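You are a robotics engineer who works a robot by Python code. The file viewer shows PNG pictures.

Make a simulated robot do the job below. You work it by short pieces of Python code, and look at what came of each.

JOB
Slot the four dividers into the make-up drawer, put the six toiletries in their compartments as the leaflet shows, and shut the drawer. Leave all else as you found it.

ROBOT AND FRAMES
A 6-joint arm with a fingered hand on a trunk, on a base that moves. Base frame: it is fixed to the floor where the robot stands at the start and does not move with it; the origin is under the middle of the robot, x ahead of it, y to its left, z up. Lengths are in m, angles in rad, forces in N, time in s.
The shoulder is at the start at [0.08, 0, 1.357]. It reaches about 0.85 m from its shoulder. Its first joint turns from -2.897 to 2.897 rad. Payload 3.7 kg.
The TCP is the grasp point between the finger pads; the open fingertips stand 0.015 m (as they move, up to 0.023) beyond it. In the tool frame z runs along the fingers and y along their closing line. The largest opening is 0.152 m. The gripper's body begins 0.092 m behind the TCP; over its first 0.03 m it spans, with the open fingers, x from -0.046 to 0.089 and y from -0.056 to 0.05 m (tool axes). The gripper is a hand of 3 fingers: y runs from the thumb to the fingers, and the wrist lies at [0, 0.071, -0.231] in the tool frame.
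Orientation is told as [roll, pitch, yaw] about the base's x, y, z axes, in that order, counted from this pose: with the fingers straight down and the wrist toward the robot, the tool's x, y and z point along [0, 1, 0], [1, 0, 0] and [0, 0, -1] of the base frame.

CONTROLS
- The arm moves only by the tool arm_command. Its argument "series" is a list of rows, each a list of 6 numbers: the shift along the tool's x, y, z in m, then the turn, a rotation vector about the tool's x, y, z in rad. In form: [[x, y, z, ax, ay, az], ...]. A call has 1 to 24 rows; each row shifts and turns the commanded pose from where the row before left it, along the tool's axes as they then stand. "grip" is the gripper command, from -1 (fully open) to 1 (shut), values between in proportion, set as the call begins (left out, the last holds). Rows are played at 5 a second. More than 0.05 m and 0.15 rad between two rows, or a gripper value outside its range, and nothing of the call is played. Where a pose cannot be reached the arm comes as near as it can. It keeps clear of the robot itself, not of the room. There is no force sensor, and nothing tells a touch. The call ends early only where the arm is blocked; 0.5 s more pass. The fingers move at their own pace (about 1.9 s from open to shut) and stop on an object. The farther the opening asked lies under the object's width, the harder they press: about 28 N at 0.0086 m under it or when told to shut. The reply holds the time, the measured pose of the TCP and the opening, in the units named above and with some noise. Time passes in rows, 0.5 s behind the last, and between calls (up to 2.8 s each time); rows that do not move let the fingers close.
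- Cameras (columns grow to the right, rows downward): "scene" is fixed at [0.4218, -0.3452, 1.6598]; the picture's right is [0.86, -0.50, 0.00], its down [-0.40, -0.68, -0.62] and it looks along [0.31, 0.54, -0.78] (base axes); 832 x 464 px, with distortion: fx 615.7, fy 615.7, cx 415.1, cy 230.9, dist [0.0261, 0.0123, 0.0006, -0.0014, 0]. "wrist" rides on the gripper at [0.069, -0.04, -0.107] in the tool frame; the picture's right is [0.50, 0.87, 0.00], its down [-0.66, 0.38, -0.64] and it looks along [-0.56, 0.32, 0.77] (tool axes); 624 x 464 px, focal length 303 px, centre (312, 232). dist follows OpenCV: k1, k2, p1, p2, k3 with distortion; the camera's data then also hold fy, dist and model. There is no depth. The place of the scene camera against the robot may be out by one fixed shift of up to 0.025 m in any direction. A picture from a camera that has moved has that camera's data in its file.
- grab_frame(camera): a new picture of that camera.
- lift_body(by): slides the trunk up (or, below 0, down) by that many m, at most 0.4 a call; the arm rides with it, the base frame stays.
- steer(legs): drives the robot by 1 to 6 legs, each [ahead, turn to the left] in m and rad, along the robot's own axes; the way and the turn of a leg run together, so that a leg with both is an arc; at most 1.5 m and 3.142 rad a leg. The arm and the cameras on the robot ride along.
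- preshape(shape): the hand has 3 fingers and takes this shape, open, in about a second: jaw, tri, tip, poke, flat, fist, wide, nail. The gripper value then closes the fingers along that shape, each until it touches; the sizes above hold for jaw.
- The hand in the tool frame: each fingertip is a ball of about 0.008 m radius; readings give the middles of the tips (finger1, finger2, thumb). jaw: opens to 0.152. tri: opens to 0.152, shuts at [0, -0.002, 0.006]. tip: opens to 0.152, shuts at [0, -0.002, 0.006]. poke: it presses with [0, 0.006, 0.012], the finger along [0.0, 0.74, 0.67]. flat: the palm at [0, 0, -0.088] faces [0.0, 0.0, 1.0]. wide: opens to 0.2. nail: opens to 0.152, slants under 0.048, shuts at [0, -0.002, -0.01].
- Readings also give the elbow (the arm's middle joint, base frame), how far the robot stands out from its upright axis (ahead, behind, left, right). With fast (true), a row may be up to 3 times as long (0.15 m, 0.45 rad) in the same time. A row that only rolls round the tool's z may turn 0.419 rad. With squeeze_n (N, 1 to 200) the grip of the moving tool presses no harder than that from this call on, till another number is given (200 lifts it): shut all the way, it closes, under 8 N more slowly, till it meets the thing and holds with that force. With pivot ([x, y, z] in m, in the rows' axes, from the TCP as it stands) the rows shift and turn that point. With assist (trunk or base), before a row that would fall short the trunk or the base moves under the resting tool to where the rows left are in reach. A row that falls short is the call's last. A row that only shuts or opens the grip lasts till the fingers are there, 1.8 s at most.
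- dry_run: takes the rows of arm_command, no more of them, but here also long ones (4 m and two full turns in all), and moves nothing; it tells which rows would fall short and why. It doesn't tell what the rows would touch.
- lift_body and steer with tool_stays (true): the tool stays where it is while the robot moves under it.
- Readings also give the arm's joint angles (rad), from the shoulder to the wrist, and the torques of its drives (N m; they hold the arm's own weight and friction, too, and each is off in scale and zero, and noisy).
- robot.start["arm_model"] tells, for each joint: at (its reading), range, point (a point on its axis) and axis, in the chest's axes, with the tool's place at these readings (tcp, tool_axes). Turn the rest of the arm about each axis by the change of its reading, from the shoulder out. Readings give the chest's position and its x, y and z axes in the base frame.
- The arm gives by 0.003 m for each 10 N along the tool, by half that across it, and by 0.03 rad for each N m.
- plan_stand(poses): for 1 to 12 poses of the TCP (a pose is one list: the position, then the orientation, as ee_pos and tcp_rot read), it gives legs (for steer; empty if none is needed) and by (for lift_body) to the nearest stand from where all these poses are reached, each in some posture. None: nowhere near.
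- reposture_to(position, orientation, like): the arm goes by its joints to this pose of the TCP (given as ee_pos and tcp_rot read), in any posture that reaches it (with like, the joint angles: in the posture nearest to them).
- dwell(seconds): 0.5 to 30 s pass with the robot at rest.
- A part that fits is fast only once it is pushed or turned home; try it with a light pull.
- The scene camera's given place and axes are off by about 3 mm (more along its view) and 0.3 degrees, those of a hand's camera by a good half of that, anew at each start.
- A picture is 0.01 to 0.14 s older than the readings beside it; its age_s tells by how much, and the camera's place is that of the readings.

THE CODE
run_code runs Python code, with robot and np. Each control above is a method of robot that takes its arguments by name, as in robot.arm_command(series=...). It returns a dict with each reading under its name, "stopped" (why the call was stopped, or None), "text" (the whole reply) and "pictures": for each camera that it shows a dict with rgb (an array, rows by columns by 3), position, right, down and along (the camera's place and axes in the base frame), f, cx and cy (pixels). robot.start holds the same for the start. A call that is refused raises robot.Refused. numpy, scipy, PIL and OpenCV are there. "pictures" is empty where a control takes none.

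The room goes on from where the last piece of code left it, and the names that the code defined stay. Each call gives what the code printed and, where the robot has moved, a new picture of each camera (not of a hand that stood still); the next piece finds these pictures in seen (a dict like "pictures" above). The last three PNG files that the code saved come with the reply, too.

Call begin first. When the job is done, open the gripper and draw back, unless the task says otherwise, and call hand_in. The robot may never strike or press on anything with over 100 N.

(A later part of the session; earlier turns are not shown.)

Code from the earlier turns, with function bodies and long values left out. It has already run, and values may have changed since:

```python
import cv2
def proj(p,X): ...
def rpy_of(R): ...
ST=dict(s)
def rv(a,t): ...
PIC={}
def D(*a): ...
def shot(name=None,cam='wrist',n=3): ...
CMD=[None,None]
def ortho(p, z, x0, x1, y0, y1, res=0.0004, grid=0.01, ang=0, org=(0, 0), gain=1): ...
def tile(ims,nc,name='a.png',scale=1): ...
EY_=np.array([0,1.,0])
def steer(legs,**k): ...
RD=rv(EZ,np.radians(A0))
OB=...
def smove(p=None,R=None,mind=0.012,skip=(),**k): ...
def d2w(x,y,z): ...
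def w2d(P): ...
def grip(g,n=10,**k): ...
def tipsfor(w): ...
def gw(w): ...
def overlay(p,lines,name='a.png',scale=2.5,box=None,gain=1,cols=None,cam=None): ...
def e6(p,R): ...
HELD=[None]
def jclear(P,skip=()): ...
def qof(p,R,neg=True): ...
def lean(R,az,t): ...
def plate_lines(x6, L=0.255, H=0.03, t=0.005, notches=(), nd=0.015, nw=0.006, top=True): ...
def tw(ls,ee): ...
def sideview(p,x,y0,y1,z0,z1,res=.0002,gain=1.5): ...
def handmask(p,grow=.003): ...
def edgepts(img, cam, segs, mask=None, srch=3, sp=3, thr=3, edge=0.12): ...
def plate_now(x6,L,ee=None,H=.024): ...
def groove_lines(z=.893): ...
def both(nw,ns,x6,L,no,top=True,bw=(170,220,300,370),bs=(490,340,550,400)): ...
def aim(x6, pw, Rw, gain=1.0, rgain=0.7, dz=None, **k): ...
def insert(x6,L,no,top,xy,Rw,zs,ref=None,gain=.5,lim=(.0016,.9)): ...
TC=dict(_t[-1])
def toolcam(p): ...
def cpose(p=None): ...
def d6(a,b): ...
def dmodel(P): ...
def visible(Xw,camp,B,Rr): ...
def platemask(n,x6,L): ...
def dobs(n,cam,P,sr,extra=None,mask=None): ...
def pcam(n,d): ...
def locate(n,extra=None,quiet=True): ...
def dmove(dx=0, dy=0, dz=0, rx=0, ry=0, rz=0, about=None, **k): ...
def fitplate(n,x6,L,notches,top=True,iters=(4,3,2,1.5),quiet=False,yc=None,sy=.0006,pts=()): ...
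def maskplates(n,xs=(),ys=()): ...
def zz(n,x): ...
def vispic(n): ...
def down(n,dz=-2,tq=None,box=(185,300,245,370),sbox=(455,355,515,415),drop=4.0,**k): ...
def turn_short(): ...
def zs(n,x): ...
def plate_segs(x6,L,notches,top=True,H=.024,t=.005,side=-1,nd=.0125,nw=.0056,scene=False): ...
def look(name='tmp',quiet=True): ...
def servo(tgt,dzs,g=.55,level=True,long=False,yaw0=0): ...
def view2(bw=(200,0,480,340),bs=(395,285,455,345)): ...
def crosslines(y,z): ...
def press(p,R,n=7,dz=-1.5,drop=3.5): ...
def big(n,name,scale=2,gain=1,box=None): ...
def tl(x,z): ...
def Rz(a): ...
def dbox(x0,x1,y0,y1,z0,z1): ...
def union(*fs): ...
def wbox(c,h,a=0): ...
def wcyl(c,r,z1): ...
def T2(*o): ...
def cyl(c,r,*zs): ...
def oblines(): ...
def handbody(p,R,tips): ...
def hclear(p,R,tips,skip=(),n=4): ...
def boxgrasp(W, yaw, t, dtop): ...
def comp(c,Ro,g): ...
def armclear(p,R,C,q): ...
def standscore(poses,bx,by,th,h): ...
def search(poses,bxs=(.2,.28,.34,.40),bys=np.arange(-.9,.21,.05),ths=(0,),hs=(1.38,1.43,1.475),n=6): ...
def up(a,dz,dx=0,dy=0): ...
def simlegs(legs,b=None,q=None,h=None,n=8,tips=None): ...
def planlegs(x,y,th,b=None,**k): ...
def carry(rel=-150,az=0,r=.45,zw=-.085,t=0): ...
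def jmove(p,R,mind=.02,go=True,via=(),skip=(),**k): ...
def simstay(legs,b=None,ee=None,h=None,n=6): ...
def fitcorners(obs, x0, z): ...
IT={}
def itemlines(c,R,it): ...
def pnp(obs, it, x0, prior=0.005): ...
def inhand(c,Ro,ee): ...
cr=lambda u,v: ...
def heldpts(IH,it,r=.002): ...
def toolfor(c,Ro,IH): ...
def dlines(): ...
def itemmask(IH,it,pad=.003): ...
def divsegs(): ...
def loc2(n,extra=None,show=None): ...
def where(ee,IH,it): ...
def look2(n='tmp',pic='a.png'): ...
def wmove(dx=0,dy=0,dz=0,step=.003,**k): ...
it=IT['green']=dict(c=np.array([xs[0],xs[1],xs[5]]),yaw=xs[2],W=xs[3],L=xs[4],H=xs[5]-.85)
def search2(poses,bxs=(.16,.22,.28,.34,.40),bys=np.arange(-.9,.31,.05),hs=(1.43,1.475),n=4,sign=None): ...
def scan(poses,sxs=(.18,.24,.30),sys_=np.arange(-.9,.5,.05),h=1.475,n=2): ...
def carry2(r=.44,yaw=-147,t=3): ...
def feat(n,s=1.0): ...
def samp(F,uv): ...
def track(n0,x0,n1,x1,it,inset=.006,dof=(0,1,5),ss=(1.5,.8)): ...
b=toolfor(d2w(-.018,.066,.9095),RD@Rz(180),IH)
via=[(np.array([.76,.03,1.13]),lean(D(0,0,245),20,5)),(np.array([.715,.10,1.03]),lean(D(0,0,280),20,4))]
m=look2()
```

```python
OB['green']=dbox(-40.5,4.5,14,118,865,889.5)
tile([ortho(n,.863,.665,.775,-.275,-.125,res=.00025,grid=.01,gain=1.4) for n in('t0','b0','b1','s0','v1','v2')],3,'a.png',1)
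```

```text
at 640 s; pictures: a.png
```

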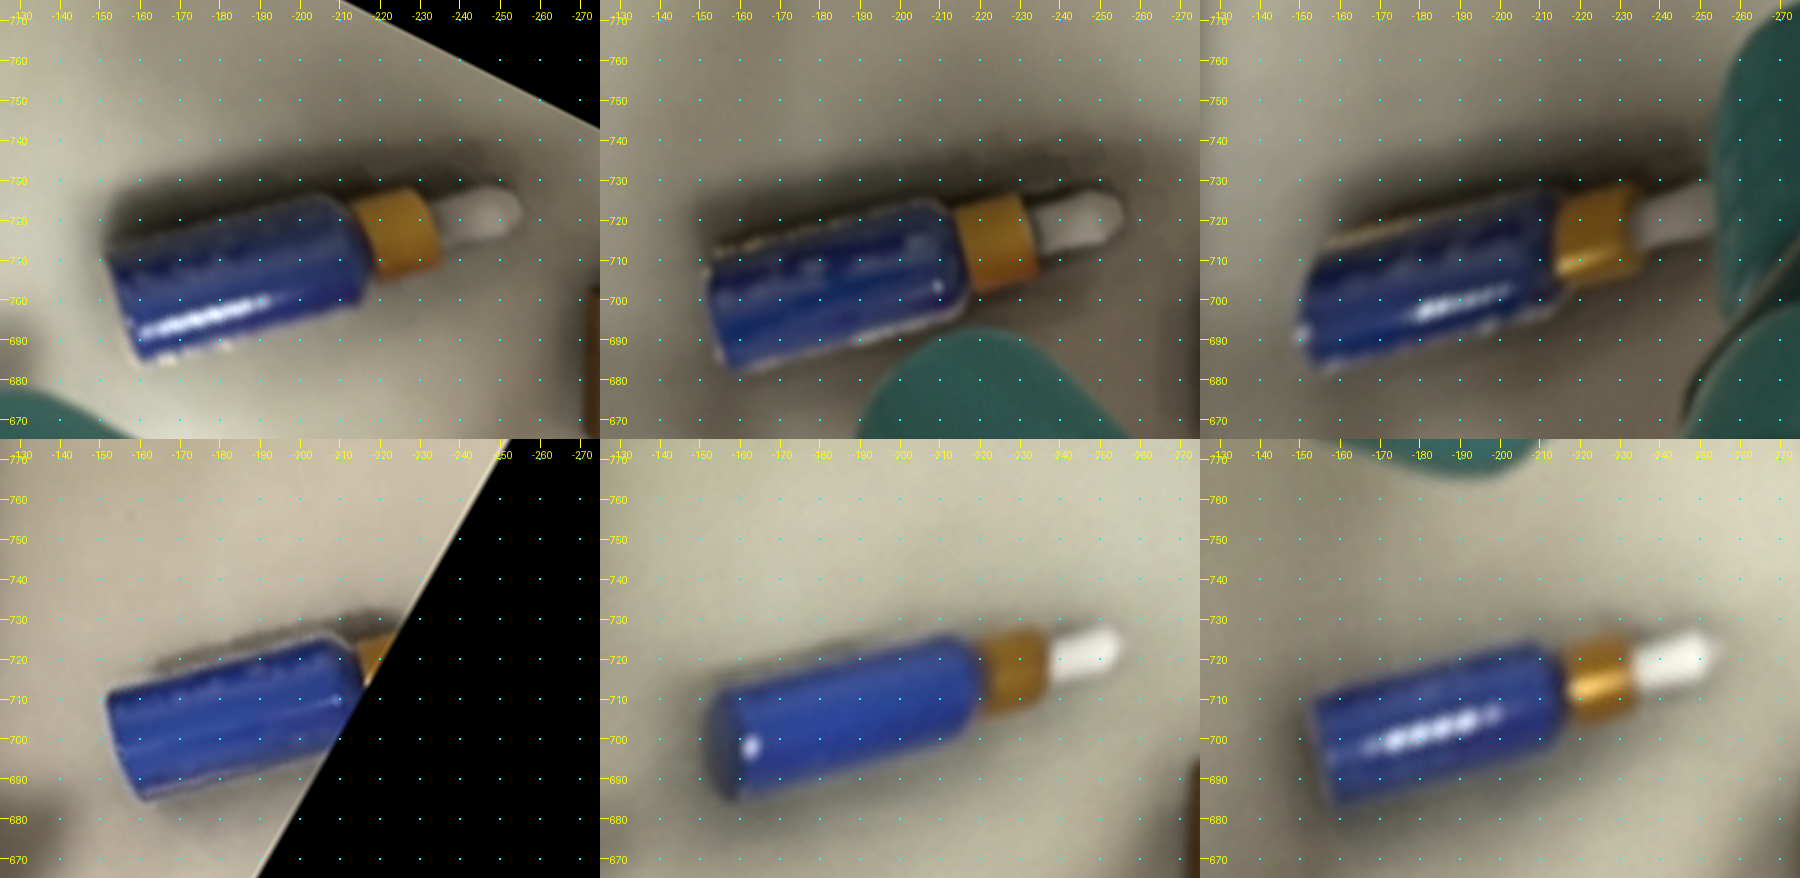

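```python
ax=np.array([.0245,-.1,0]);ax/=np.linalg.norm(ax)
it=IT['blue']=dict(c=np.array([.698,-.1555,.863])+ax*.030,yaw=13.8,W=.0265)
OB['blue']=wbox(np.array([.698,-.1555,.863])+ax*.0515,(.0133,.0515,.0133),13.8)
def cylgrasp(yaw,t,dz=.002,W=.0265):
    # frame: on the axis at the grasp; lean t>0 takes the wrist to +x
    R=D(0,0,yaw);r=(W+.016)/1.5;w=2*(r-.008);T=tipsfor(w)@R.T
    p=np.array([-(T[:,0].max()+T[:,0].min())/2,0,dz-T[0,2]]);Q=rv(EY_,np.radians(t));return Q@p,Q@R,w
for yaw in(180,300,60,240,120):
    g=cylgrasp(yaw,0);a=comp(it['c'],Rz(it['yaw']),g)
    print('yaw',yaw,'pick',hclear(*a,tipsfor(g[2]+.03),('blue',),3));scan([a,up(a,.1)],sxs=(.24,.30,.38,.44))
    for t in(15,25):
        g=cylgrasp(yaw,t);b=comp(d2w(-.060,.0875,.907),RD,g)
        print('  place',t,hclear(*b,tipsfor(g[2]+.004),(),4));scan([b,up(b,.07)],sxs=(.24,.30,.38,.44))
```

```text
yaw 180 pick [(7.0, 'fing', 'table'), (19.2, 'wrist', 'handle'), (20.5, 'wrist', 'flask')]
    sign 1 [(0.55, 0.63, 0.022, 0.3, 0.0), (0.55, 0.49, 0.022, 0.38, 0.05)]
  place 15 [(1.0, 'fing', 'front'), (5.4, 'fing', 'green'), (7.9, 'fing', 'div'), (13.1, 'fing', 'drawer')]
    sign 1 [(1.81, 0.45, 0.219, 0.3, 0.4), (1.61, 0.4, 0.219, 0.38, 0.45)]
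    sign -1 [(1.98, 0.5, 0.181, 0.3, -0.15), (1.72, 0.43, 0.192, 0.3, -0.1)]
  place 25 [(1.5, 'fing', 'green'), (2.7, 'fing', 'front'), (4.0, 'fing', 'div'), (15.9, 'fing', 'drawer')]
    sign 1 [(1.44, 0.36, 0.18, 0.38, 0.45), (1.28, 0.32, 0.18, 0.3, 0.35)]
    sign -1 [(1.57, 0.39, 0.18, 0.3, -0.1), (1.42, 0.35, 0.143, 0.38, -0.2)]
yaw 300 pick [(7.0, 'fing', 'table'), (24.6, 'fing', 'gold'), (39.1, 'fing', 'brush')]
    sign 1 [(0.15, 0.29, 0.006, 0.44, -0.55), (0.11, 0.03, 0.038, 0.44, -0.6)]
  place 15 [(1.0, 'fing', 'front'), (5.4, 'fing', 'green'), (7.9, 'fing', 'div'), (13.1, 'fing', 'drawer')]
    sign 1 [(1.47, 0.37, 0.094, 0.44, -0.25), (1.04, 0.26, 0.116, 0.38, -0.2)]
  place 25 [(1.5, 'fing', 'green'), (2.7, 'fing', 'front'), (4.0, 'fing', 'div'), (15.9, 'fing', 'drawer')]
    sign 1 [(0.91, 0.23, 0.075, 0.44, -0.2), (0.5, 0.12, 0.075, 0.44, -0.25)]
yaw 60 pick [(2.4, 'cam', 'handle'), (7.0, 'fing', 'table'), (16.0, 'cam', 'flask')]
    sign -1 [(1.97, 0.49, 0.11, 0.44, 0.15), (1.72, 0.43, 0.111, 0.44, 0.2)]
  place 15 [(1.0, 'fing', 'front'), (5.4, 'fing', 'green'), (7.9, 'fing', 'div'), (13.1, 'fing', 'drawer')]
    sign -1 [(0.84, 0.21, 0.116, 0.38, 0.45), (0.83, 0.21, 0.116, 0.44, 0.45)]
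  place 25 [(1.5, 'fing', 'green'), (2.7, 'fing', 'front'), (4.0, 'fing', 'div'), (15.9, 'fing', 'drawer')]
    sign -1 [(0.7, 0.18, 0.075, 0.44, 0.45), (0.31, 0.08, 0.075, 0.38, 0.4)]
yaw 240 pick [(7.0, 'fing', 'table'), (16.5, 'cam', 'case'), (24.9, 'fing', 'drawer')]
    sign 1 [(0.41, 0.15, 0.016, 0.3, -0.05), (0.41, 0.1, 0.026, 0.3, 0.0)]
  place 15 [(-3.5, 'fing', 'front'), (5.7, 'fing', 'green'), (5.9, 'fing', 'drawer'), (7.6, 'fing', 'div')]
    sign 1 [(1.74, 0.43, 0.171, 0.3, -0.05), (1.64, 0.41, 0.171, 0.24, 0.05)]
  place 25 [(1.8, 'fing', 'front'), (1.9, 'fing', 'green'), (3.4, 'fing', 'drawer'), (3.9, 'fing', 'div')]
    sign 1 [(1.58, 0.39, 0.131, 0.3, -0.05), (1.3, 0.33, 0.131, 0.3, 0.0)]
yaw 120 pick [(7.0, 'fing', 'table'), (24.9, 'fing', 'drawer'), (33.5, 'fing', 'div')]
    sign 1 [(0.48, 0.12, 0.065, 0.44, 0.25), (0.16, 0.04, 0.065, 0.44, 0.2)]
    sign -1 [(1.43, 0.37, 0.057, 0.24, -0.05), (1.34, 0.43, 0.054, 0.3, -0.05)]
  place 15 [(-3.5, 'fing', 'front'), (5.7, 'fing', 'green'), (5.9, 'fing', 'drawer'), (7.6, 'fing', 'div')]
    sign -1 [(1.7, 0.42, 0.171, 0.3, 0.35), (1.69, 0.42, 0.171, 0.3, 0.3)]
  place 25 [(1.8, 'fing', 'front'), (1.9, 'fing', 'green'), (3.4, 'fing', 'drawer'), (3.9, 'fing', 'div')]
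    sign -1 [(1.47, 0.37, 0.131, 0.3, 0.3), (1.18, 0.29, 0.131, 0.3, 0.25)]
at 640 s; pictures: none, as the robot has not moved
```

```python
g=cylgrasp(180,7);a=comp(it['c'],Rz(it['yaw']),g);print(a[0],hclear(*a,tipsfor(g[2]+.03),('blue',),5))
for by in(-.1,-.05,0,.05): print(by,standscore([a,up(a,.06),up(a,.12)],.295,by,90,1.475))
p,R=np.array([.73,.02,1.07]),D(0,0,235)
jmove(p,R,via=[(CMD[0]+[.01,-.01,.05],lean(D(0,0,285),20,3))],mind=.02)
legs=[[0,.10],[.20,0]];s=simstay(legs);print(s)
assert s[0]>.08
steer(legs,tool_stays=True)
```

```text
[ 0.6993 -0.1861  0.8718] [(2.6, 'fing', 'table'), (27.2, 'fing', 'gold'), (40.5, 'fing', 'brush'), (42.2, 'fing', 'drawer'), (42.2, 'wrist', 'flask')]
-0.1 (0.849444978224216, np.float64(0.4982523976319868), (0.033977799128968644, 'handle'))
-0.05 (0.9676573377073074, np.float64(0.441885239187757), (0.0387062935082923, 'handle'))
0 (np.float64(0.8923715647111097), np.float64(0.22309289117777742), (0.04374461332915491, 'flask'))
0.05 (-9, -9, (9, ''))
q [ 1.21  0.41  0.    1.79  0.43 -1.62  2.59] clear [(0.045, 'fing', 'front'), (0.075, 'fing', 'drawer'), (0.077, 'fing', 'knob')] max tilt 3
err mm [-0.5 -0.6  2.6] deg [-0.03  0.16  0.27] t 642.7 ee [0.7295, 0.0194, 1.0726] rpy deg [  -0.11   -0.11 -124.73] w 0.0716 q [1.211, 0.414, 0.0, 1.792, 0.431, -1.632, 2.594] chest [0.2955, -0.2203, 1.4747] base [0.2901, -0.2236, 1.468]
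(np.float64(0.18), np.float64(0.08), {'handle': 0.127, 'column': 0.047}, array([ 0.296, -0.02 ,  1.57 ]))
t 649.0 ee [0.7307, 0.0146, 1.0721] rpy deg [   0.23    0.   -125.08] w 0.0716 q [1.81, 0.424, 0.0, 1.773, 0.668, -1.833, 2.238] chest [0.2951, -0.0248, 1.474] base [0.2941, -0.0225, 1.565]
base [ 0.2951 -0.0248] 89.7020646319034
at 649 s; pictures: scene, wrist
```

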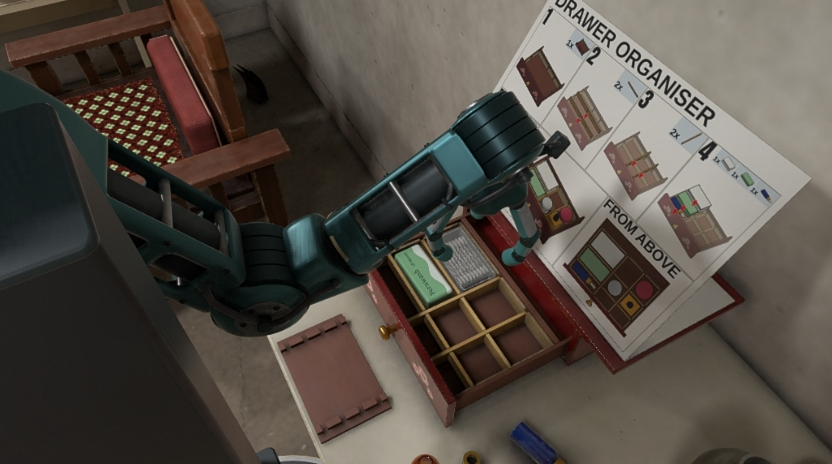

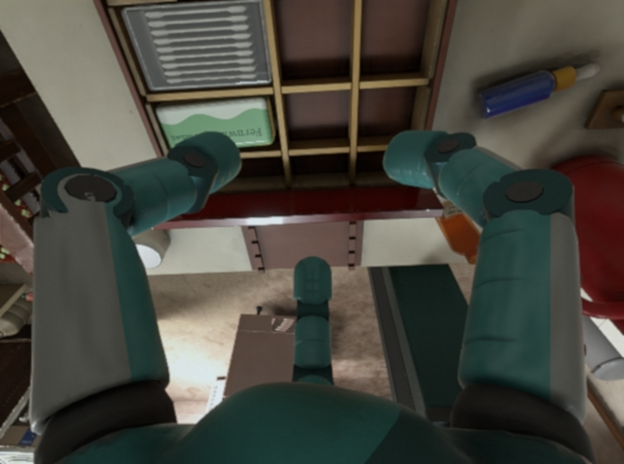

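```python
def bottlelines(c,R):
    L=[];prof=[(.030,.0132),(-.026,.0132),(-.032,.0105),(-.051,.0105),(-.051,.006),(-.069,.006),(-.073,.001)]
    aa=np.linspace(0,2*np.pi,13)
    for y,r in prof:
        P=[c+R@[r*np.cos(t),y,r*np.sin(t)] for t in aa];L+=list(zip(P[:-1],P[1:]))
    return L
grip(gw(.062),2)
g=cylgrasp(180,6,dz=.0025);a=comp(it['c'],Rz(it['yaw']),g)
jmove(*up(a,.06),via=[up(a,.16,dx=.01,dy=.02)],step=.03,mind=.025)
shot('k6');overlay('k6',bottlelines(it['c'],Rz(it['yaw'])),'a.png',scale=3.5,gain=1.4,box=(150,20,490,320));
```

```text
w 0.0607 [[0.0331, 0.019, 0.0052], [-0.0338, 0.0187, 0.0055], [-0.0002, -0.0389, 0.0057]]
q [ 2.18  0.43  0.    1.23  0.46 -1.28  2.24] clear [(0.042, 'fing', 'blue'), (0.049, 'cam', 'steel'), (0.054, 'fing', 'case')] max tilt 6
err mm [-1.7  0.  -0.3] deg [ 0.09  0.1  -0.08] t 653.3 ee [0.6975, -0.1861, 0.9319] rpy deg [  -0.11   -6.07 -166.27] w 0.0614 q [2.183, 0.431, 0.0, 1.234, 0.457, -1.283, 2.239] chest [0.2948, -0.0233, 1.4738] base [0.2941, -0.0225, 1.565]
at 653 s; pictures: scene, wrist, a.png
```

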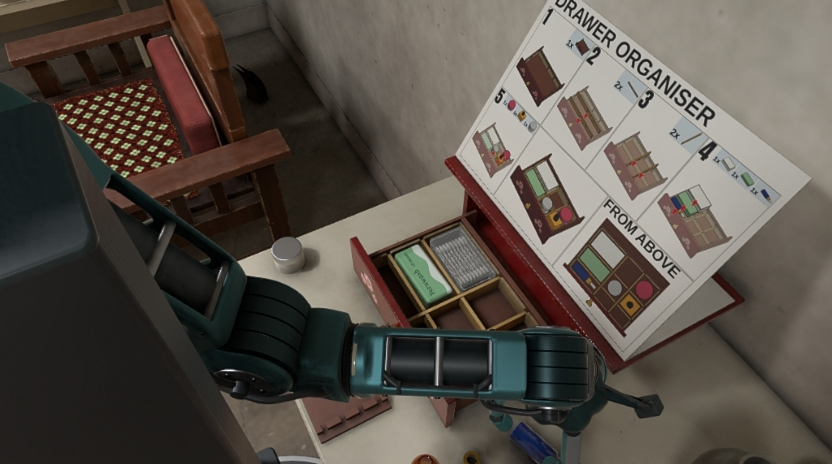

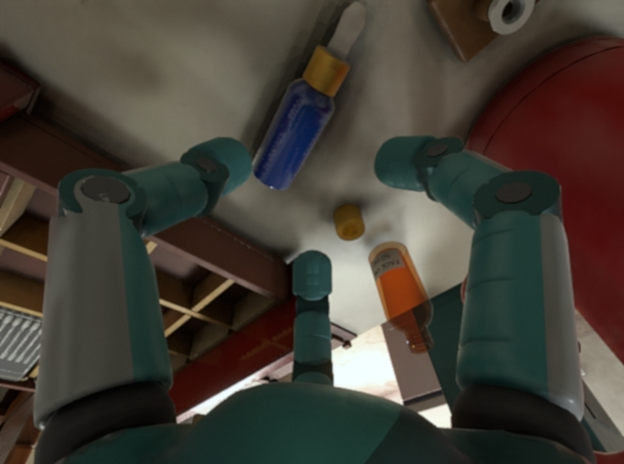

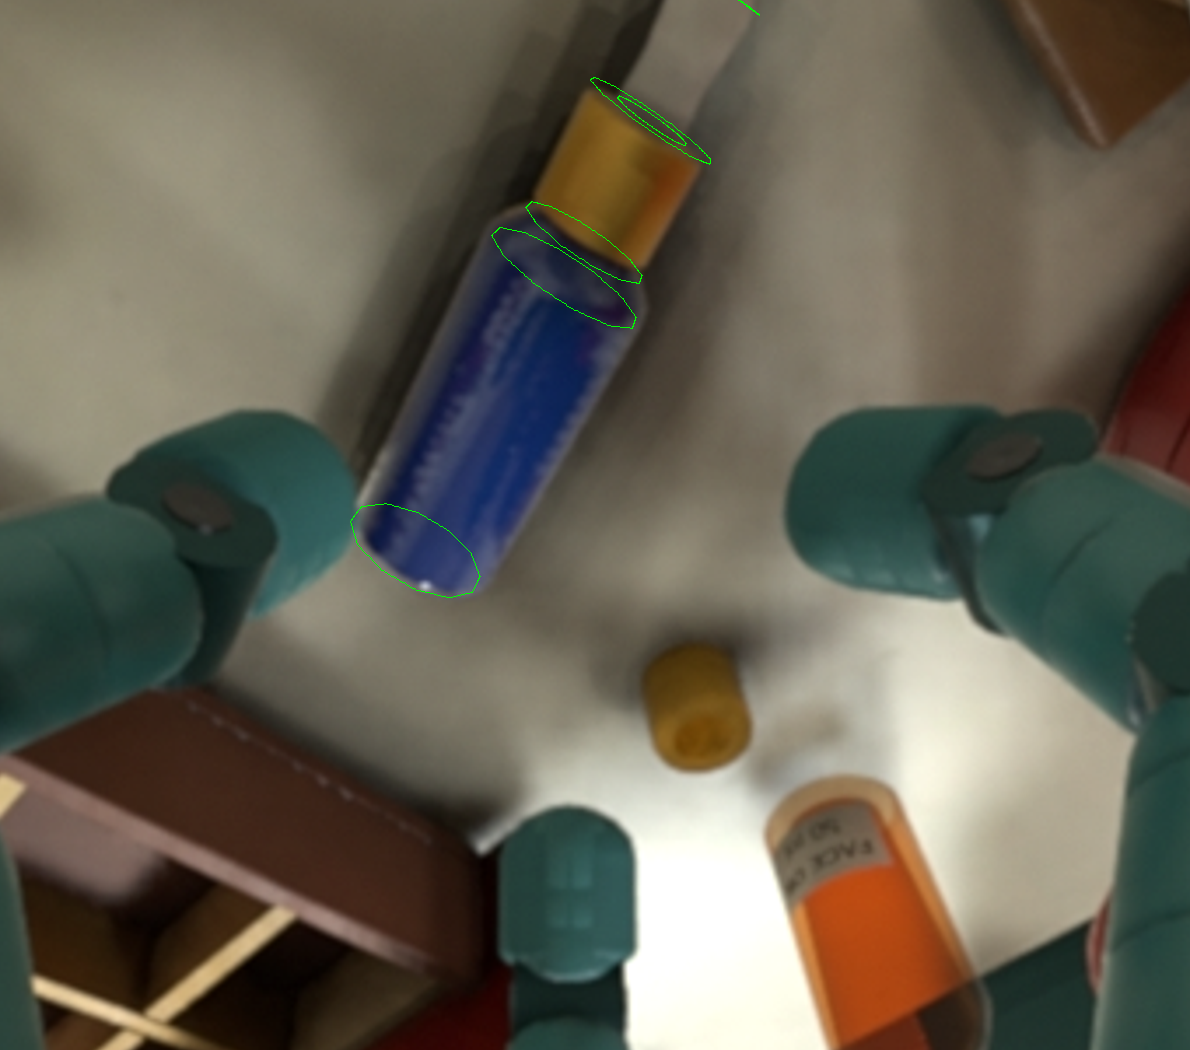

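```python
it['W']=.028;it['c']=it['c']+[-.0006,-.0008,.001]
def bottlelines(c,R):
    L=[];prof=[(.030,.014),(-.026,.014),(-.033,.0102),(-.050,.0102),(-.050,.0055),(-.067,.006),(-.073,.001)]
    aa=np.linspace(0,2*np.pi,13)
    for y,r in prof:
        P=[c+R@[r*np.cos(t),y,r*np.sin(t)] for t in aa];L+=list(zip(P[:-1],P[1:]))
    return L
OB['blue']=lambda P:np.linalg.norm(((P-it['c'])@Rz(13.8))[:,[0,2]],axis=1)-.014
g=cylgrasp(180,6,dz=.002,W=.028);a=comp(it['c'],Rz(it['yaw']),g)
grip(gw(.066),2)
smove(*up(a,.02,dx=.001),step=.012,mind=.004)
smove(*up(a,0,dx=.001),step=.006,mind=.002);print(ST['joint torques'])
shot('k7');overlay('k7',bottlelines(it['c'],Rz(it['yaw'])),'a.png',scale=3.5,gain=1.6,box=(150,20,490,320));
```

```text
w 0.0652 [[0.0364, 0.021, 0.0057], [-0.0365, 0.0209, 0.006], [0.0008, -0.0414, 0.0055]]
clear [(0.015, 'fing', 'blue'), (0.025, 'fing', 'table')]
err mm [-1.4 -1.2 -0.9] deg [ 0.09  0.1  -0.08] t 655.6 ee [0.6979, -0.1882, 0.8918] rpy deg [  -0.11   -6.07 -166.27] w 0.0652 q [2.185, 0.454, 0.0, 1.044, 0.487, -1.134, 2.155] chest [0.2949, -0.0236, 1.4738] base [0.2941, -0.0225, 1.565]
clear [(0.005, 'fing', 'blue'), (0.005, 'fing', 'table')]
err mm [-1.7 -0.3 -0.4] deg [ 0.09  0.1  -0.08] t 657.1 ee [0.6976, -0.1873, 0.8723] rpy deg [  -0.11   -6.07 -166.27] w 0.0652 q [2.185, 0.471, 0.0, 0.939, 0.508, -1.058, 2.108] chest [0.295, -0.0237, 1.4738] base [0.2941, -0.0225, 1.565]
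[0.88, 13.08, -1.0, 4.83, 0.31, 0.39, 0.05]
at 657 s; pictures: scene, wrist, a.png
```

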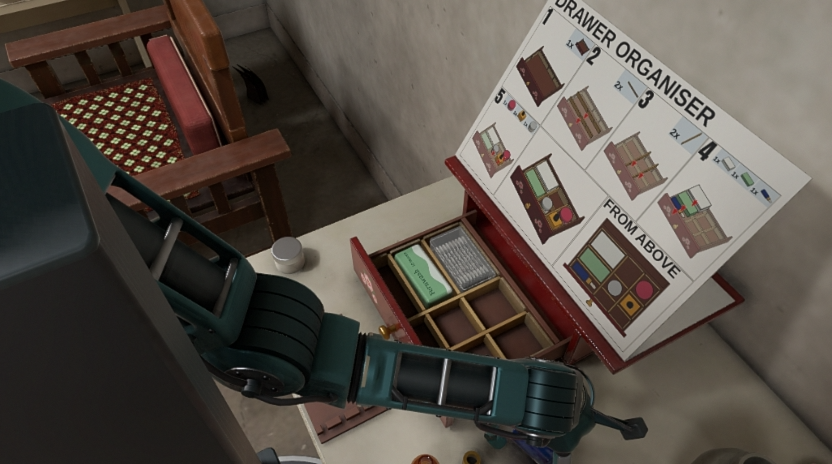

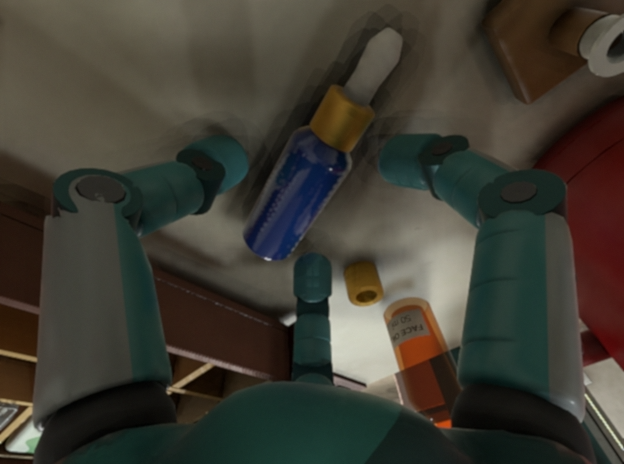

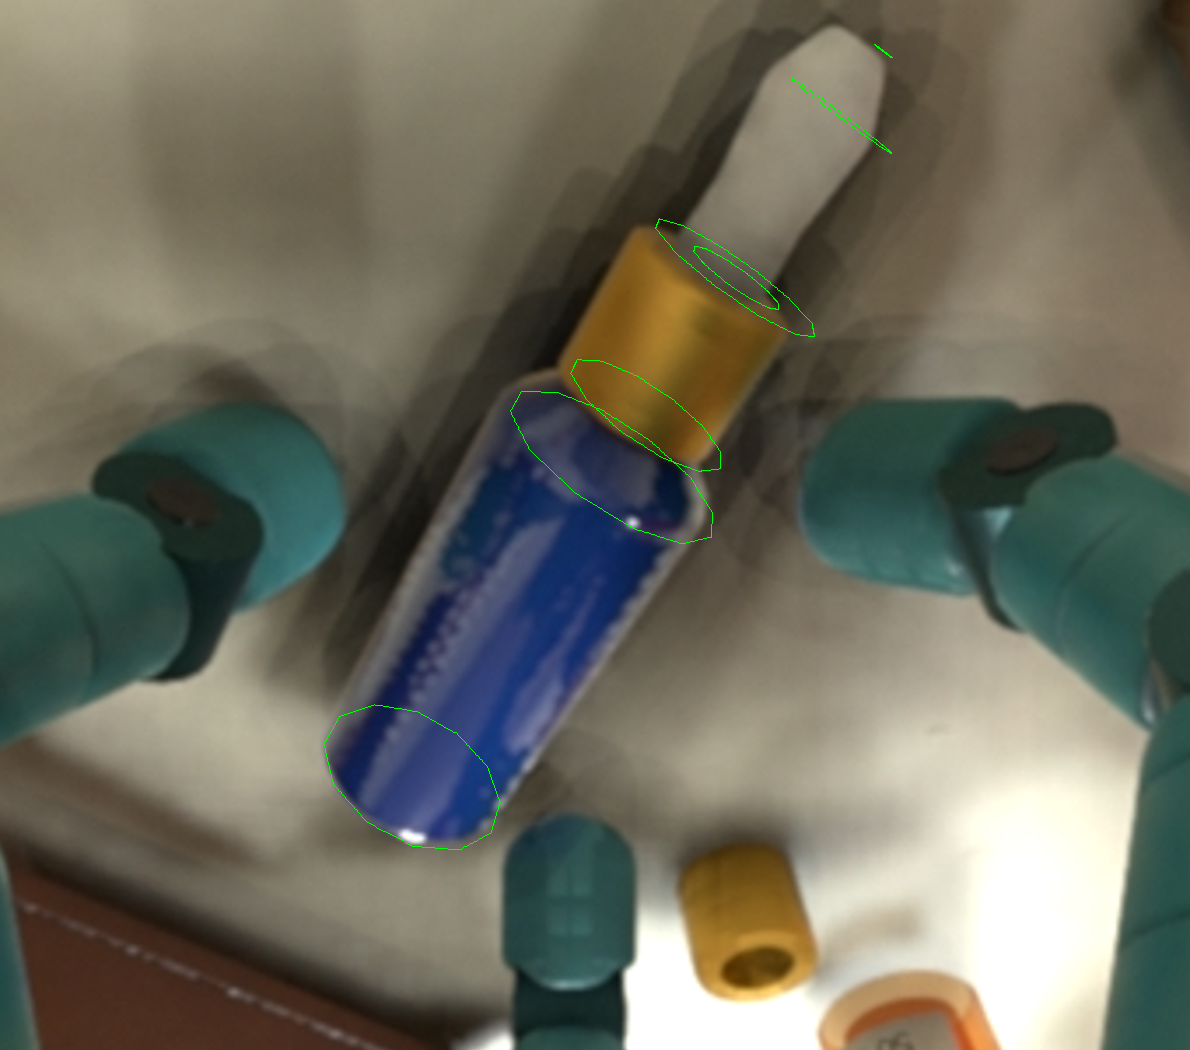

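```python
wmove(.7,.5,0,rz=1.2)
grip(1,9,squeeze_n=12);print(ST['joint torques']);shot('k8')
OB.pop('blue')
smove(CMD[0]+[0,0,.03],step=.008,mind=.002);print(ST['fingertips']);shot('k9')
x0=inhand(it['c']+[.0007,0,0],Rz(15.2),PIC['k8']['ee'])
tile([overlay(n,bottlelines(*x0),None,scale=3.2,gain=1.6,box=(180,10,450,300),cam=TC) for n in('k8','k9')],2,'a.png')
```

```text
w 0.0352 [[0.019, 0.0112, 0.0046], [-0.0188, 0.0107, 0.0041], [-0.0002, -0.0269, 0.0066]]
[1.08, 13.79, -1.17, 5.02, 0.3, 0.4, 0.04]
clear [(0.005, 'fing', 'table'), (0.039, 'wrist', 'flask')]
err mm [-3.4  0.  -0.5] deg [ 0.19  0.18 -0.21] t 663.6 ee [0.6966, -0.1865, 0.9022] rpy deg [  -0.23   -6.13 -165.18] w 0.035 q [2.187, 0.443, 0.0, 1.103, 0.483, -1.189, 2.162] chest [0.2949, -0.0237, 1.4738] base [0.2941, -0.0225, 1.565]
[[0.019, 0.0112, 0.0046], [-0.0189, 0.011, 0.0052], [-0.0002, -0.0269, 0.0066]]
at 664 s; pictures: scene, wrist, a.png
```

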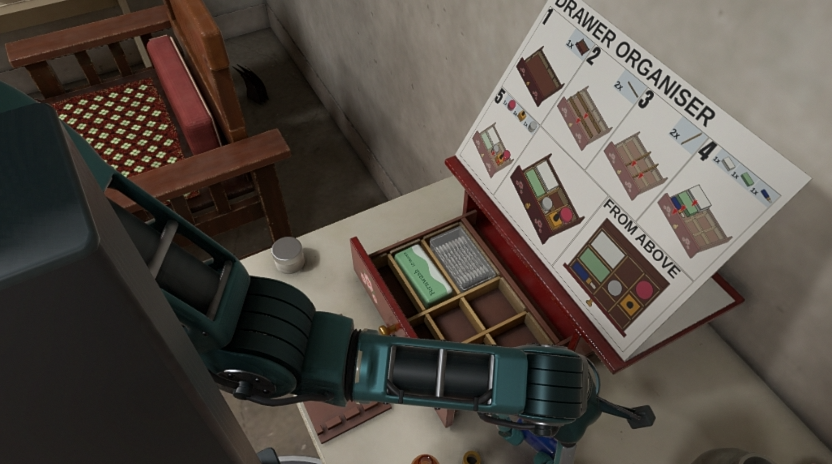

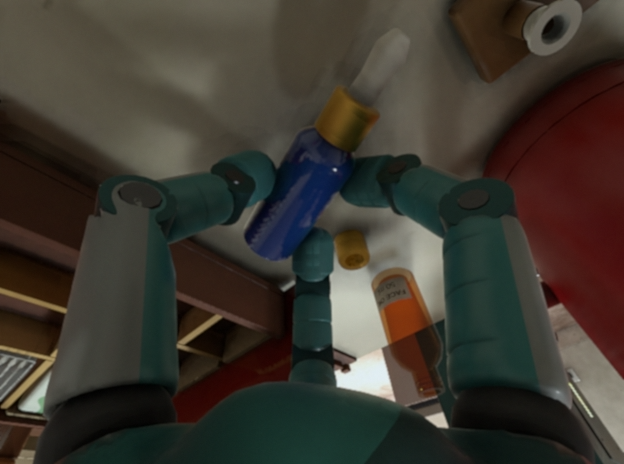

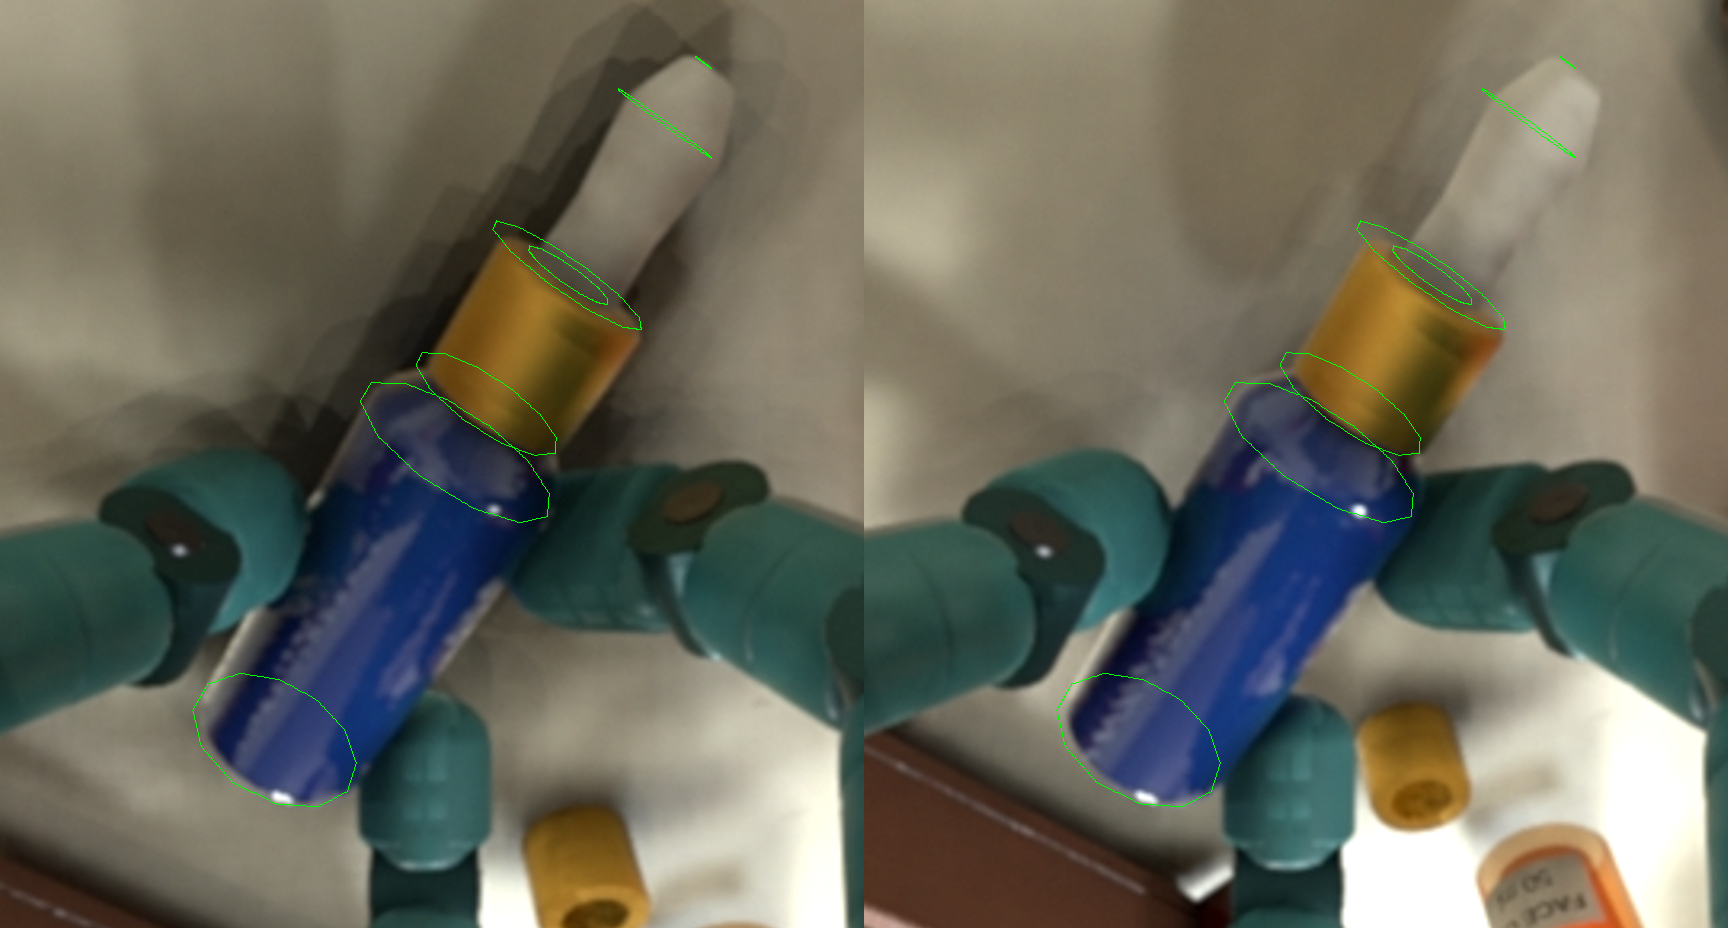

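```python
IH=(x0[0]+[0,.0006,0],x0[1]);print(IH[0])
HELD[0]=[(IH[0]+IH[1]@[0,y,0],r) for y,r in((.018,.014),(.008,.014),(-.002,.014),(-.012,.014),(-.022,.014),(-.042,.0105),(-.066,.0065))]
def bplace(X,Z,t): return toolfor(d2w(X,.0874,Z),RD@rv(EY_,np.radians(t-6)),IH)
for t in(16,20,24):
    b=bplace(-.0575,.9065,t);print(t,np.degrees(rpy_of(b[1])).round(1),hclear(*b,ST['fingertips'],n=3),hclear(*b,tipsfor(.048),n=3))
b=bplace(-.0575,.9065,20)
for by in(.22,.26,.30,.34): print(by,standscore([b,up(b,.07)],.297,by,90,1.475))
p,R=np.array([.70,.08,1.04]),lean(D(0,0,212),0,-4)
jmove(p,R,via=[(CMD[0]+[.005,.01,.12],CMD[1])],step=.03,mind=.02)
print(simstay([[.32,0]]))
```

```text
[-0.0005 -0.0087  0.0067]
16 [ -0.2 -16.1 177.7] [(4.1, 'fing', 'green'), (4.5, 'fing', 'front'), (5.3, 'fing', 'div')] [(0.7, 'fing', 'front'), (3.2, 'fing', 'green'), (7.4, 'fing', 'div')]
20 [ -0.1 -20.1 177.7] [(2.9, 'fing', 'green'), (4.0, 'fing', 'div'), (6.4, 'fing', 'front')] [(1.3, 'fing', 'front'), (1.7, 'fing', 'green'), (6.0, 'fing', 'div')]
24 [ -0.1 -24.1 177.7] [(1.7, 'fing', 'green'), (2.8, 'fing', 'div'), (7.0, 'fing', 'front')] [(0.2, 'fing', 'green'), (2.0, 'fing', 'front'), (4.6, 'fing', 'div')]
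0.22 (np.float64(0.8916231687947764), np.float64(0.2229057921986941), (0.1983836876812844, 'leaflet'))
0.26 (np.float64(1.2256679340196222), np.float64(0.30641698350490554), (0.1983836876812844, 'leaflet'))
0.3 (np.float64(1.5465400812197778), np.float64(0.38663502030494445), (0.1983836876812844, 'leaflet'))
0.34 (np.float64(1.2657609350512544), np.float64(0.3164402337628136), (0.1983836876812844, 'leaflet'))
q [ 1.6   0.27  0.    1.9   0.37 -1.63  2.68] clear [(0.048, 'cam', 'steel'), (0.053, 'fing', 'case'), (0.055, 'held', 'table')] max tilt 6
err mm [-1.   1.5 -0.2] deg [ 0.22 -0.14 -0.18] t 667.8 ee [0.699, 0.0815, 1.0398] rpy deg [  -2.23   -3.15 -148.11] w 0.0349 q [1.6, 0.269, 0.0, 1.906, 0.368, -1.63, 2.69] chest [0.2956, -0.0252, 1.4747] base [0.2941, -0.0225, 1.565]
(np.float64(0.26), np.float64(0.2), {'brown': 0.251, 'column': 0.055, 'leaflet': 0.272}, array([0.297, 0.295, 1.566]))
at 668 s; pictures: scene, wrist
```

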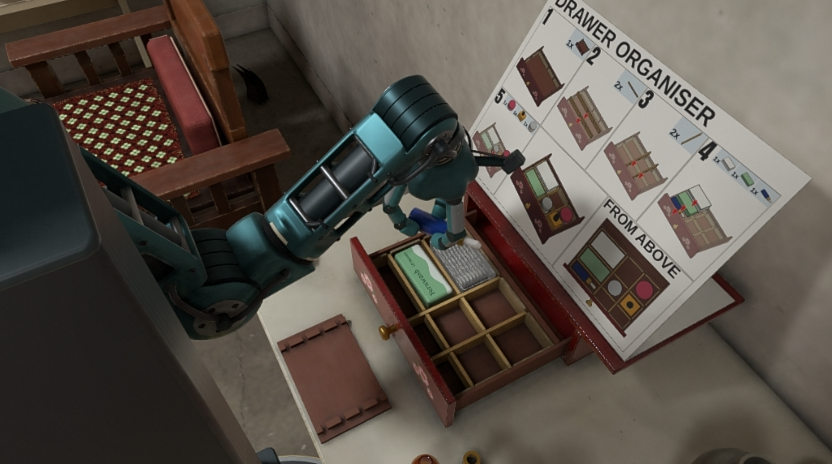

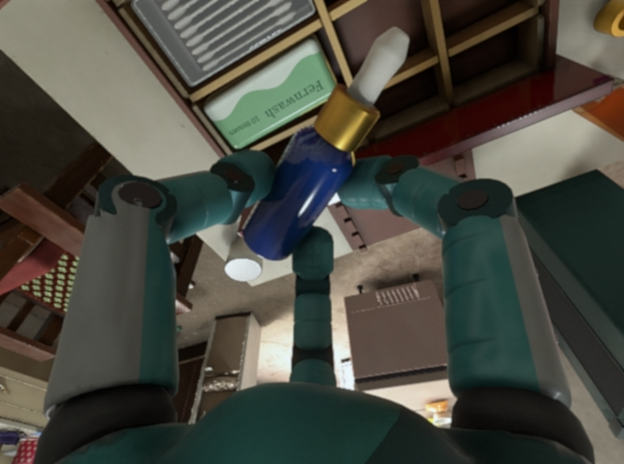

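```python
steer([[.32,0]],tool_stays=True)
b=bplace(-.057,.9065,20)
jmove(*up(b,.045,dx=.003),via=[up(b,.09,dx=.012)],step=.02,mind=.004)
def bmask(IH):
    m=np.zeros((464,624),np.uint8);P=np.array([q for l in bottlelines(*IH) for q in l]);cv2.fillConvexPoly(m,cv2.convexHull(proj(TC,P).astype(np.int32)),1);return cv2.dilate(m,np.ones((15,15),np.uint8))
def look3(n='tmp',pic='a.png'):
    shot(n,n=2);ee=loc2(n,bmask(IH));c=ee[0]+ee[1]@IH[0];R=ee[1]@IH[1]
    e=[np.array(w2d(c+R@[0,y,0]))*1000 for y in(.030,0,-.073)];print('  bottom',e[0].round(1),'grasp',e[1].round(1),'tip',e[2].round(1),'tq',ST['joint torques'],hclear(*ee,ST['fingertips'],n=3))
    if pic: overlay(vispic(n),dlines()+bottlelines(c,R),pic,scale=2.4,gain=1.5,box=(60,0,624,360))
    return e
e=look3()
```

```text
t 674.3 ee [0.6996, 0.0835, 1.0398] rpy deg [  -2.18   -3.21 -147.48] w 0.0349 q [2.231, 0.529, 0.0, 1.47, 0.62, -1.744, 2.124] chest [0.2951, 0.2428, 1.4739] base [0.2996, 0.2419, 1.58]
base [0.2951 0.2428] 90.2807470727161
q [ 2.05  0.41  0.    1.39  0.14 -1.49  2.72] clear [(0.019, 'fing', 'front'), (0.024, 'held', 'front'), (0.043, 'held', 'drawer')] max tilt 20
err mm [-0.3  0.6  1.2] deg [ 0.03 -0.19 -0.15] t 677.1 ee [0.6667, 0.1286, 0.962] rpy deg [ -0.17 -19.94 177.56] w 0.035 q [2.046, 0.408, 0.0, 1.401, 0.145, -1.492, 2.724] chest [0.2951, 0.2425, 1.4739] base [0.2996, 0.2419, 1.58]
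  loc n 145 rms 0.62 vis-cmd [-1.08 -1.33 -0.35 -0.03 -0.13  0.15]
  bottom [-55.1 116.1 951.1] grasp [-55.   86.1 951.2] tip [-54.8  13.1 951.2] tq [0.97, 12.39, -1.15, 5.25, 0.07, 0.3, 0.05] [(18.5, 'fing', 'front'), (46.4, 'fing', 'green'), (47.0, 'fing', 'div')]
at 677 s; pictures: scene, wrist, a.png
```

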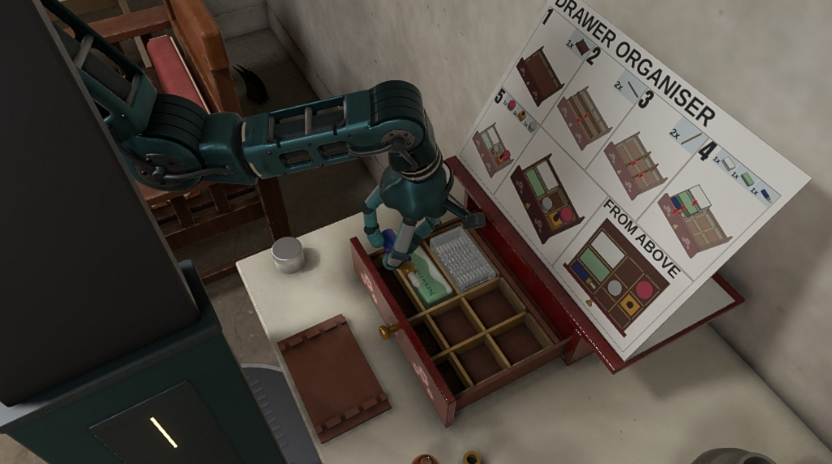

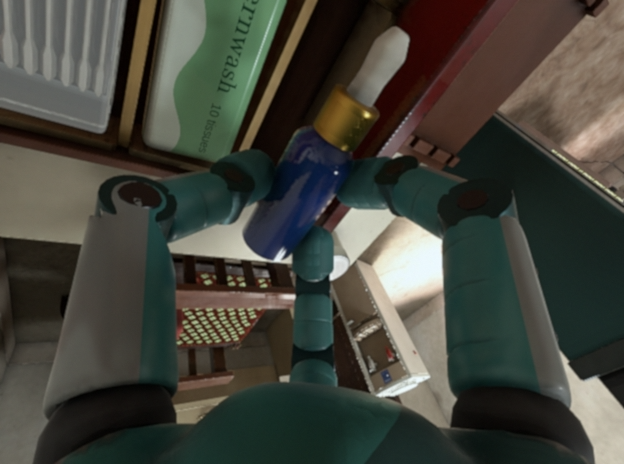

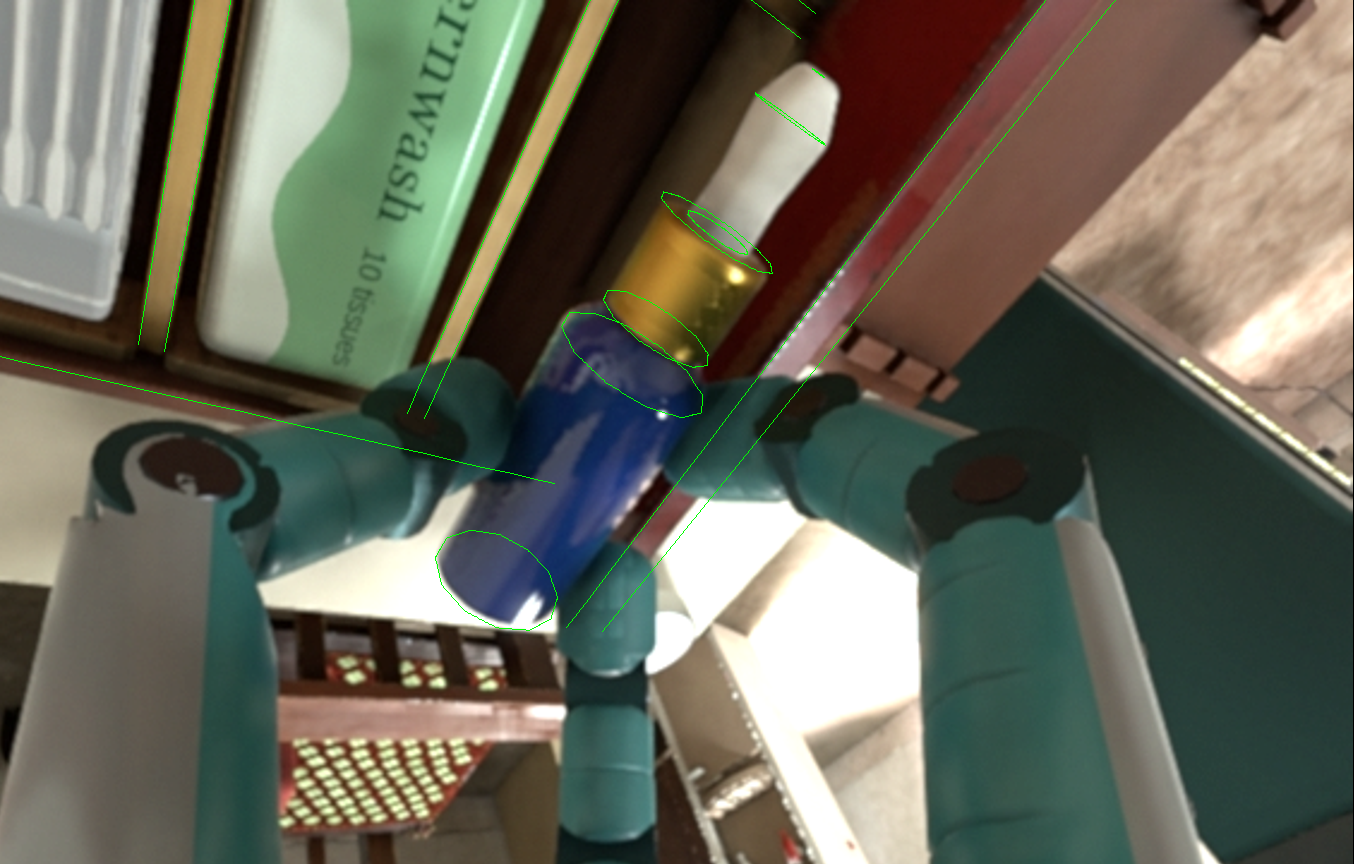

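```python
wmove(-.8,1.2,-22,step=.006);e=look3(pic=None)
wmove(np.clip(-57-e[1][0],-1.5,1.5),np.clip(87.4-e[1][1],-1.5,1.5),913-e[1][2],step=.004);e=look3()
```

```text
loc n 157 rms 0.61 vis-cmd [-1.61 -1.69 -1.22 -0.06 -0.14  0.14]
  bottom [-56.4 117.  928.3] grasp [-56.3  87.  928.3] tip [-56.2  14.  928.4] tq [1.13, 12.92, -1.09, 5.44, 0.06, 0.32, 0.07] [(8.2, 'fing', 'front'), (23.5, 'fing', 'green'), (24.3, 'fing', 'div')]
  loc n 168 rms 0.78 vis-cmd [-1.3  -2.49  0.39 -0.09  0.02  0.27]
  bottom [-56.8 116.6 914.5] grasp [-56.7  86.6 914.6] tip [-56.3  13.6 914.7] tq [1.1, 12.52, -1.31, 5.26, 0.1, 0.37, 0.09] [(7.8, 'fing', 'front'), (9.8, 'fing', 'green'), (10.9, 'fing', 'div')]
at 681 s; pictures: scene, wrist, a.png
```

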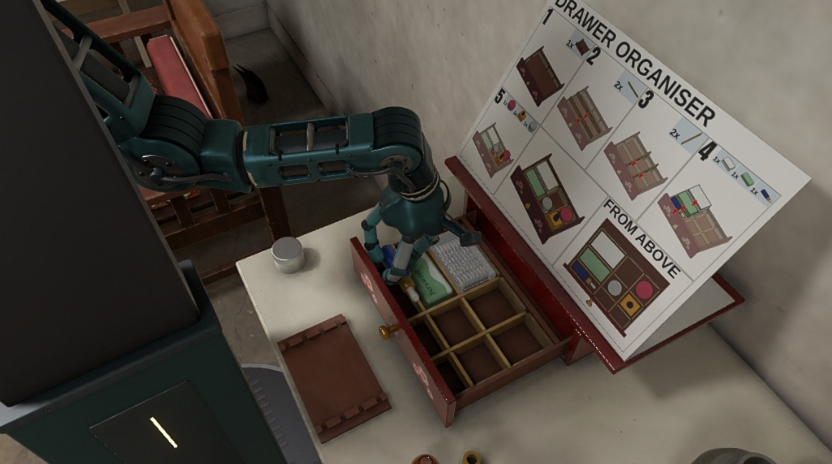

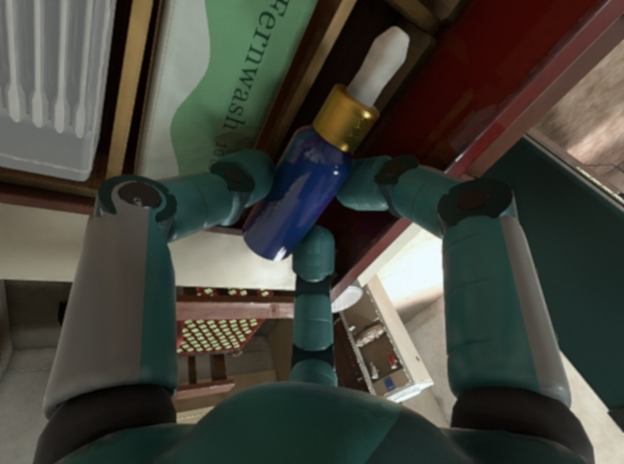

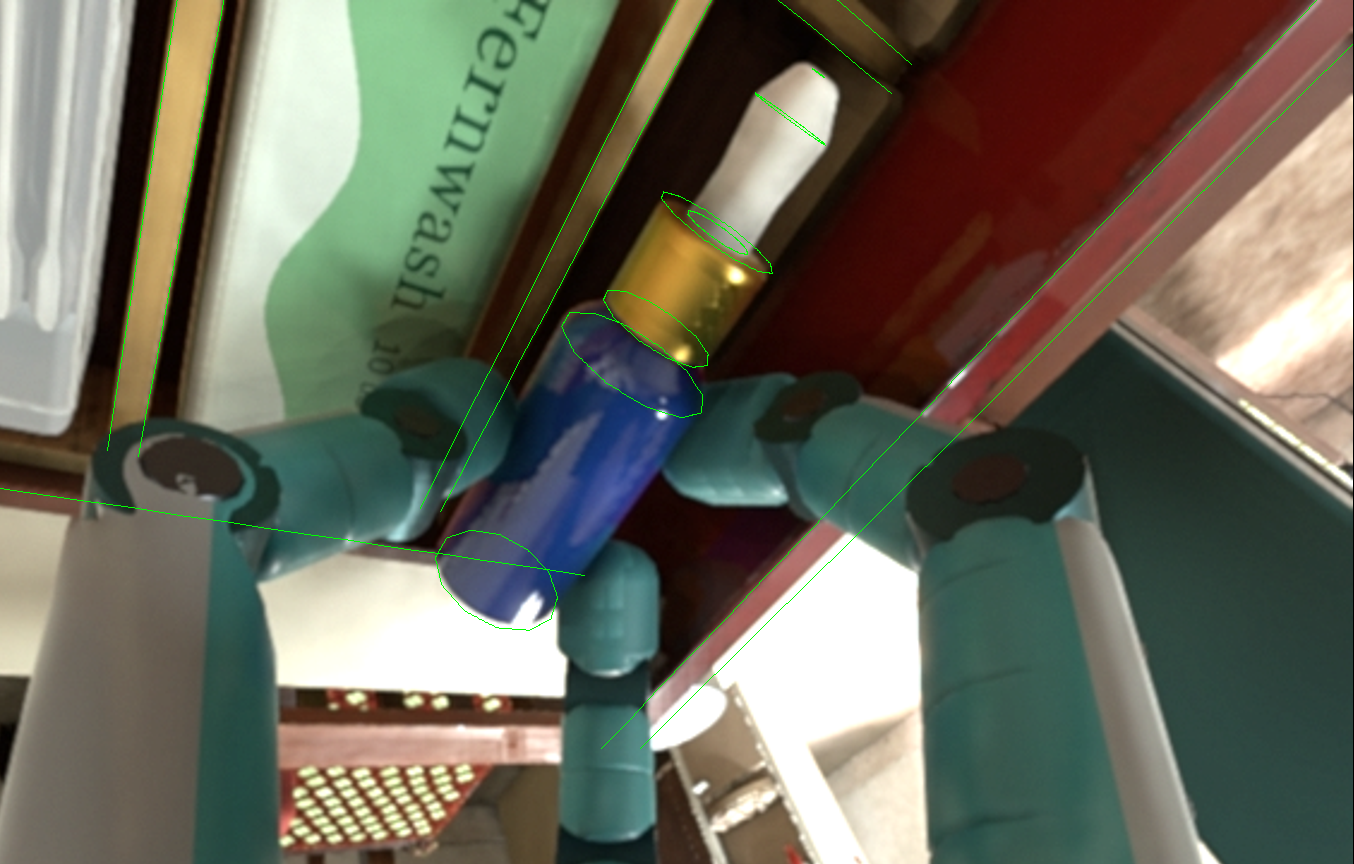

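```python
wmove(-.6,.6,-7,step=.003);e=look3()
```

```text
loc n 167 rms 0.88 vis-cmd [-1.1  -1.87  0.94  0.09 -0.1   0.39]
  bottom [-57.3 117.9 908.2] grasp [-57.1  87.9 908.2] tip [-56.6  14.9 908. ] tq [0.67, 12.52, -1.26, 4.81, 0.09, 0.37, 0.07] [(3.4, 'fing', 'green'), (4.9, 'fing', 'div'), (7.3, 'fing', 'front')]
at 682 s; pictures: scene, wrist, a.png
```

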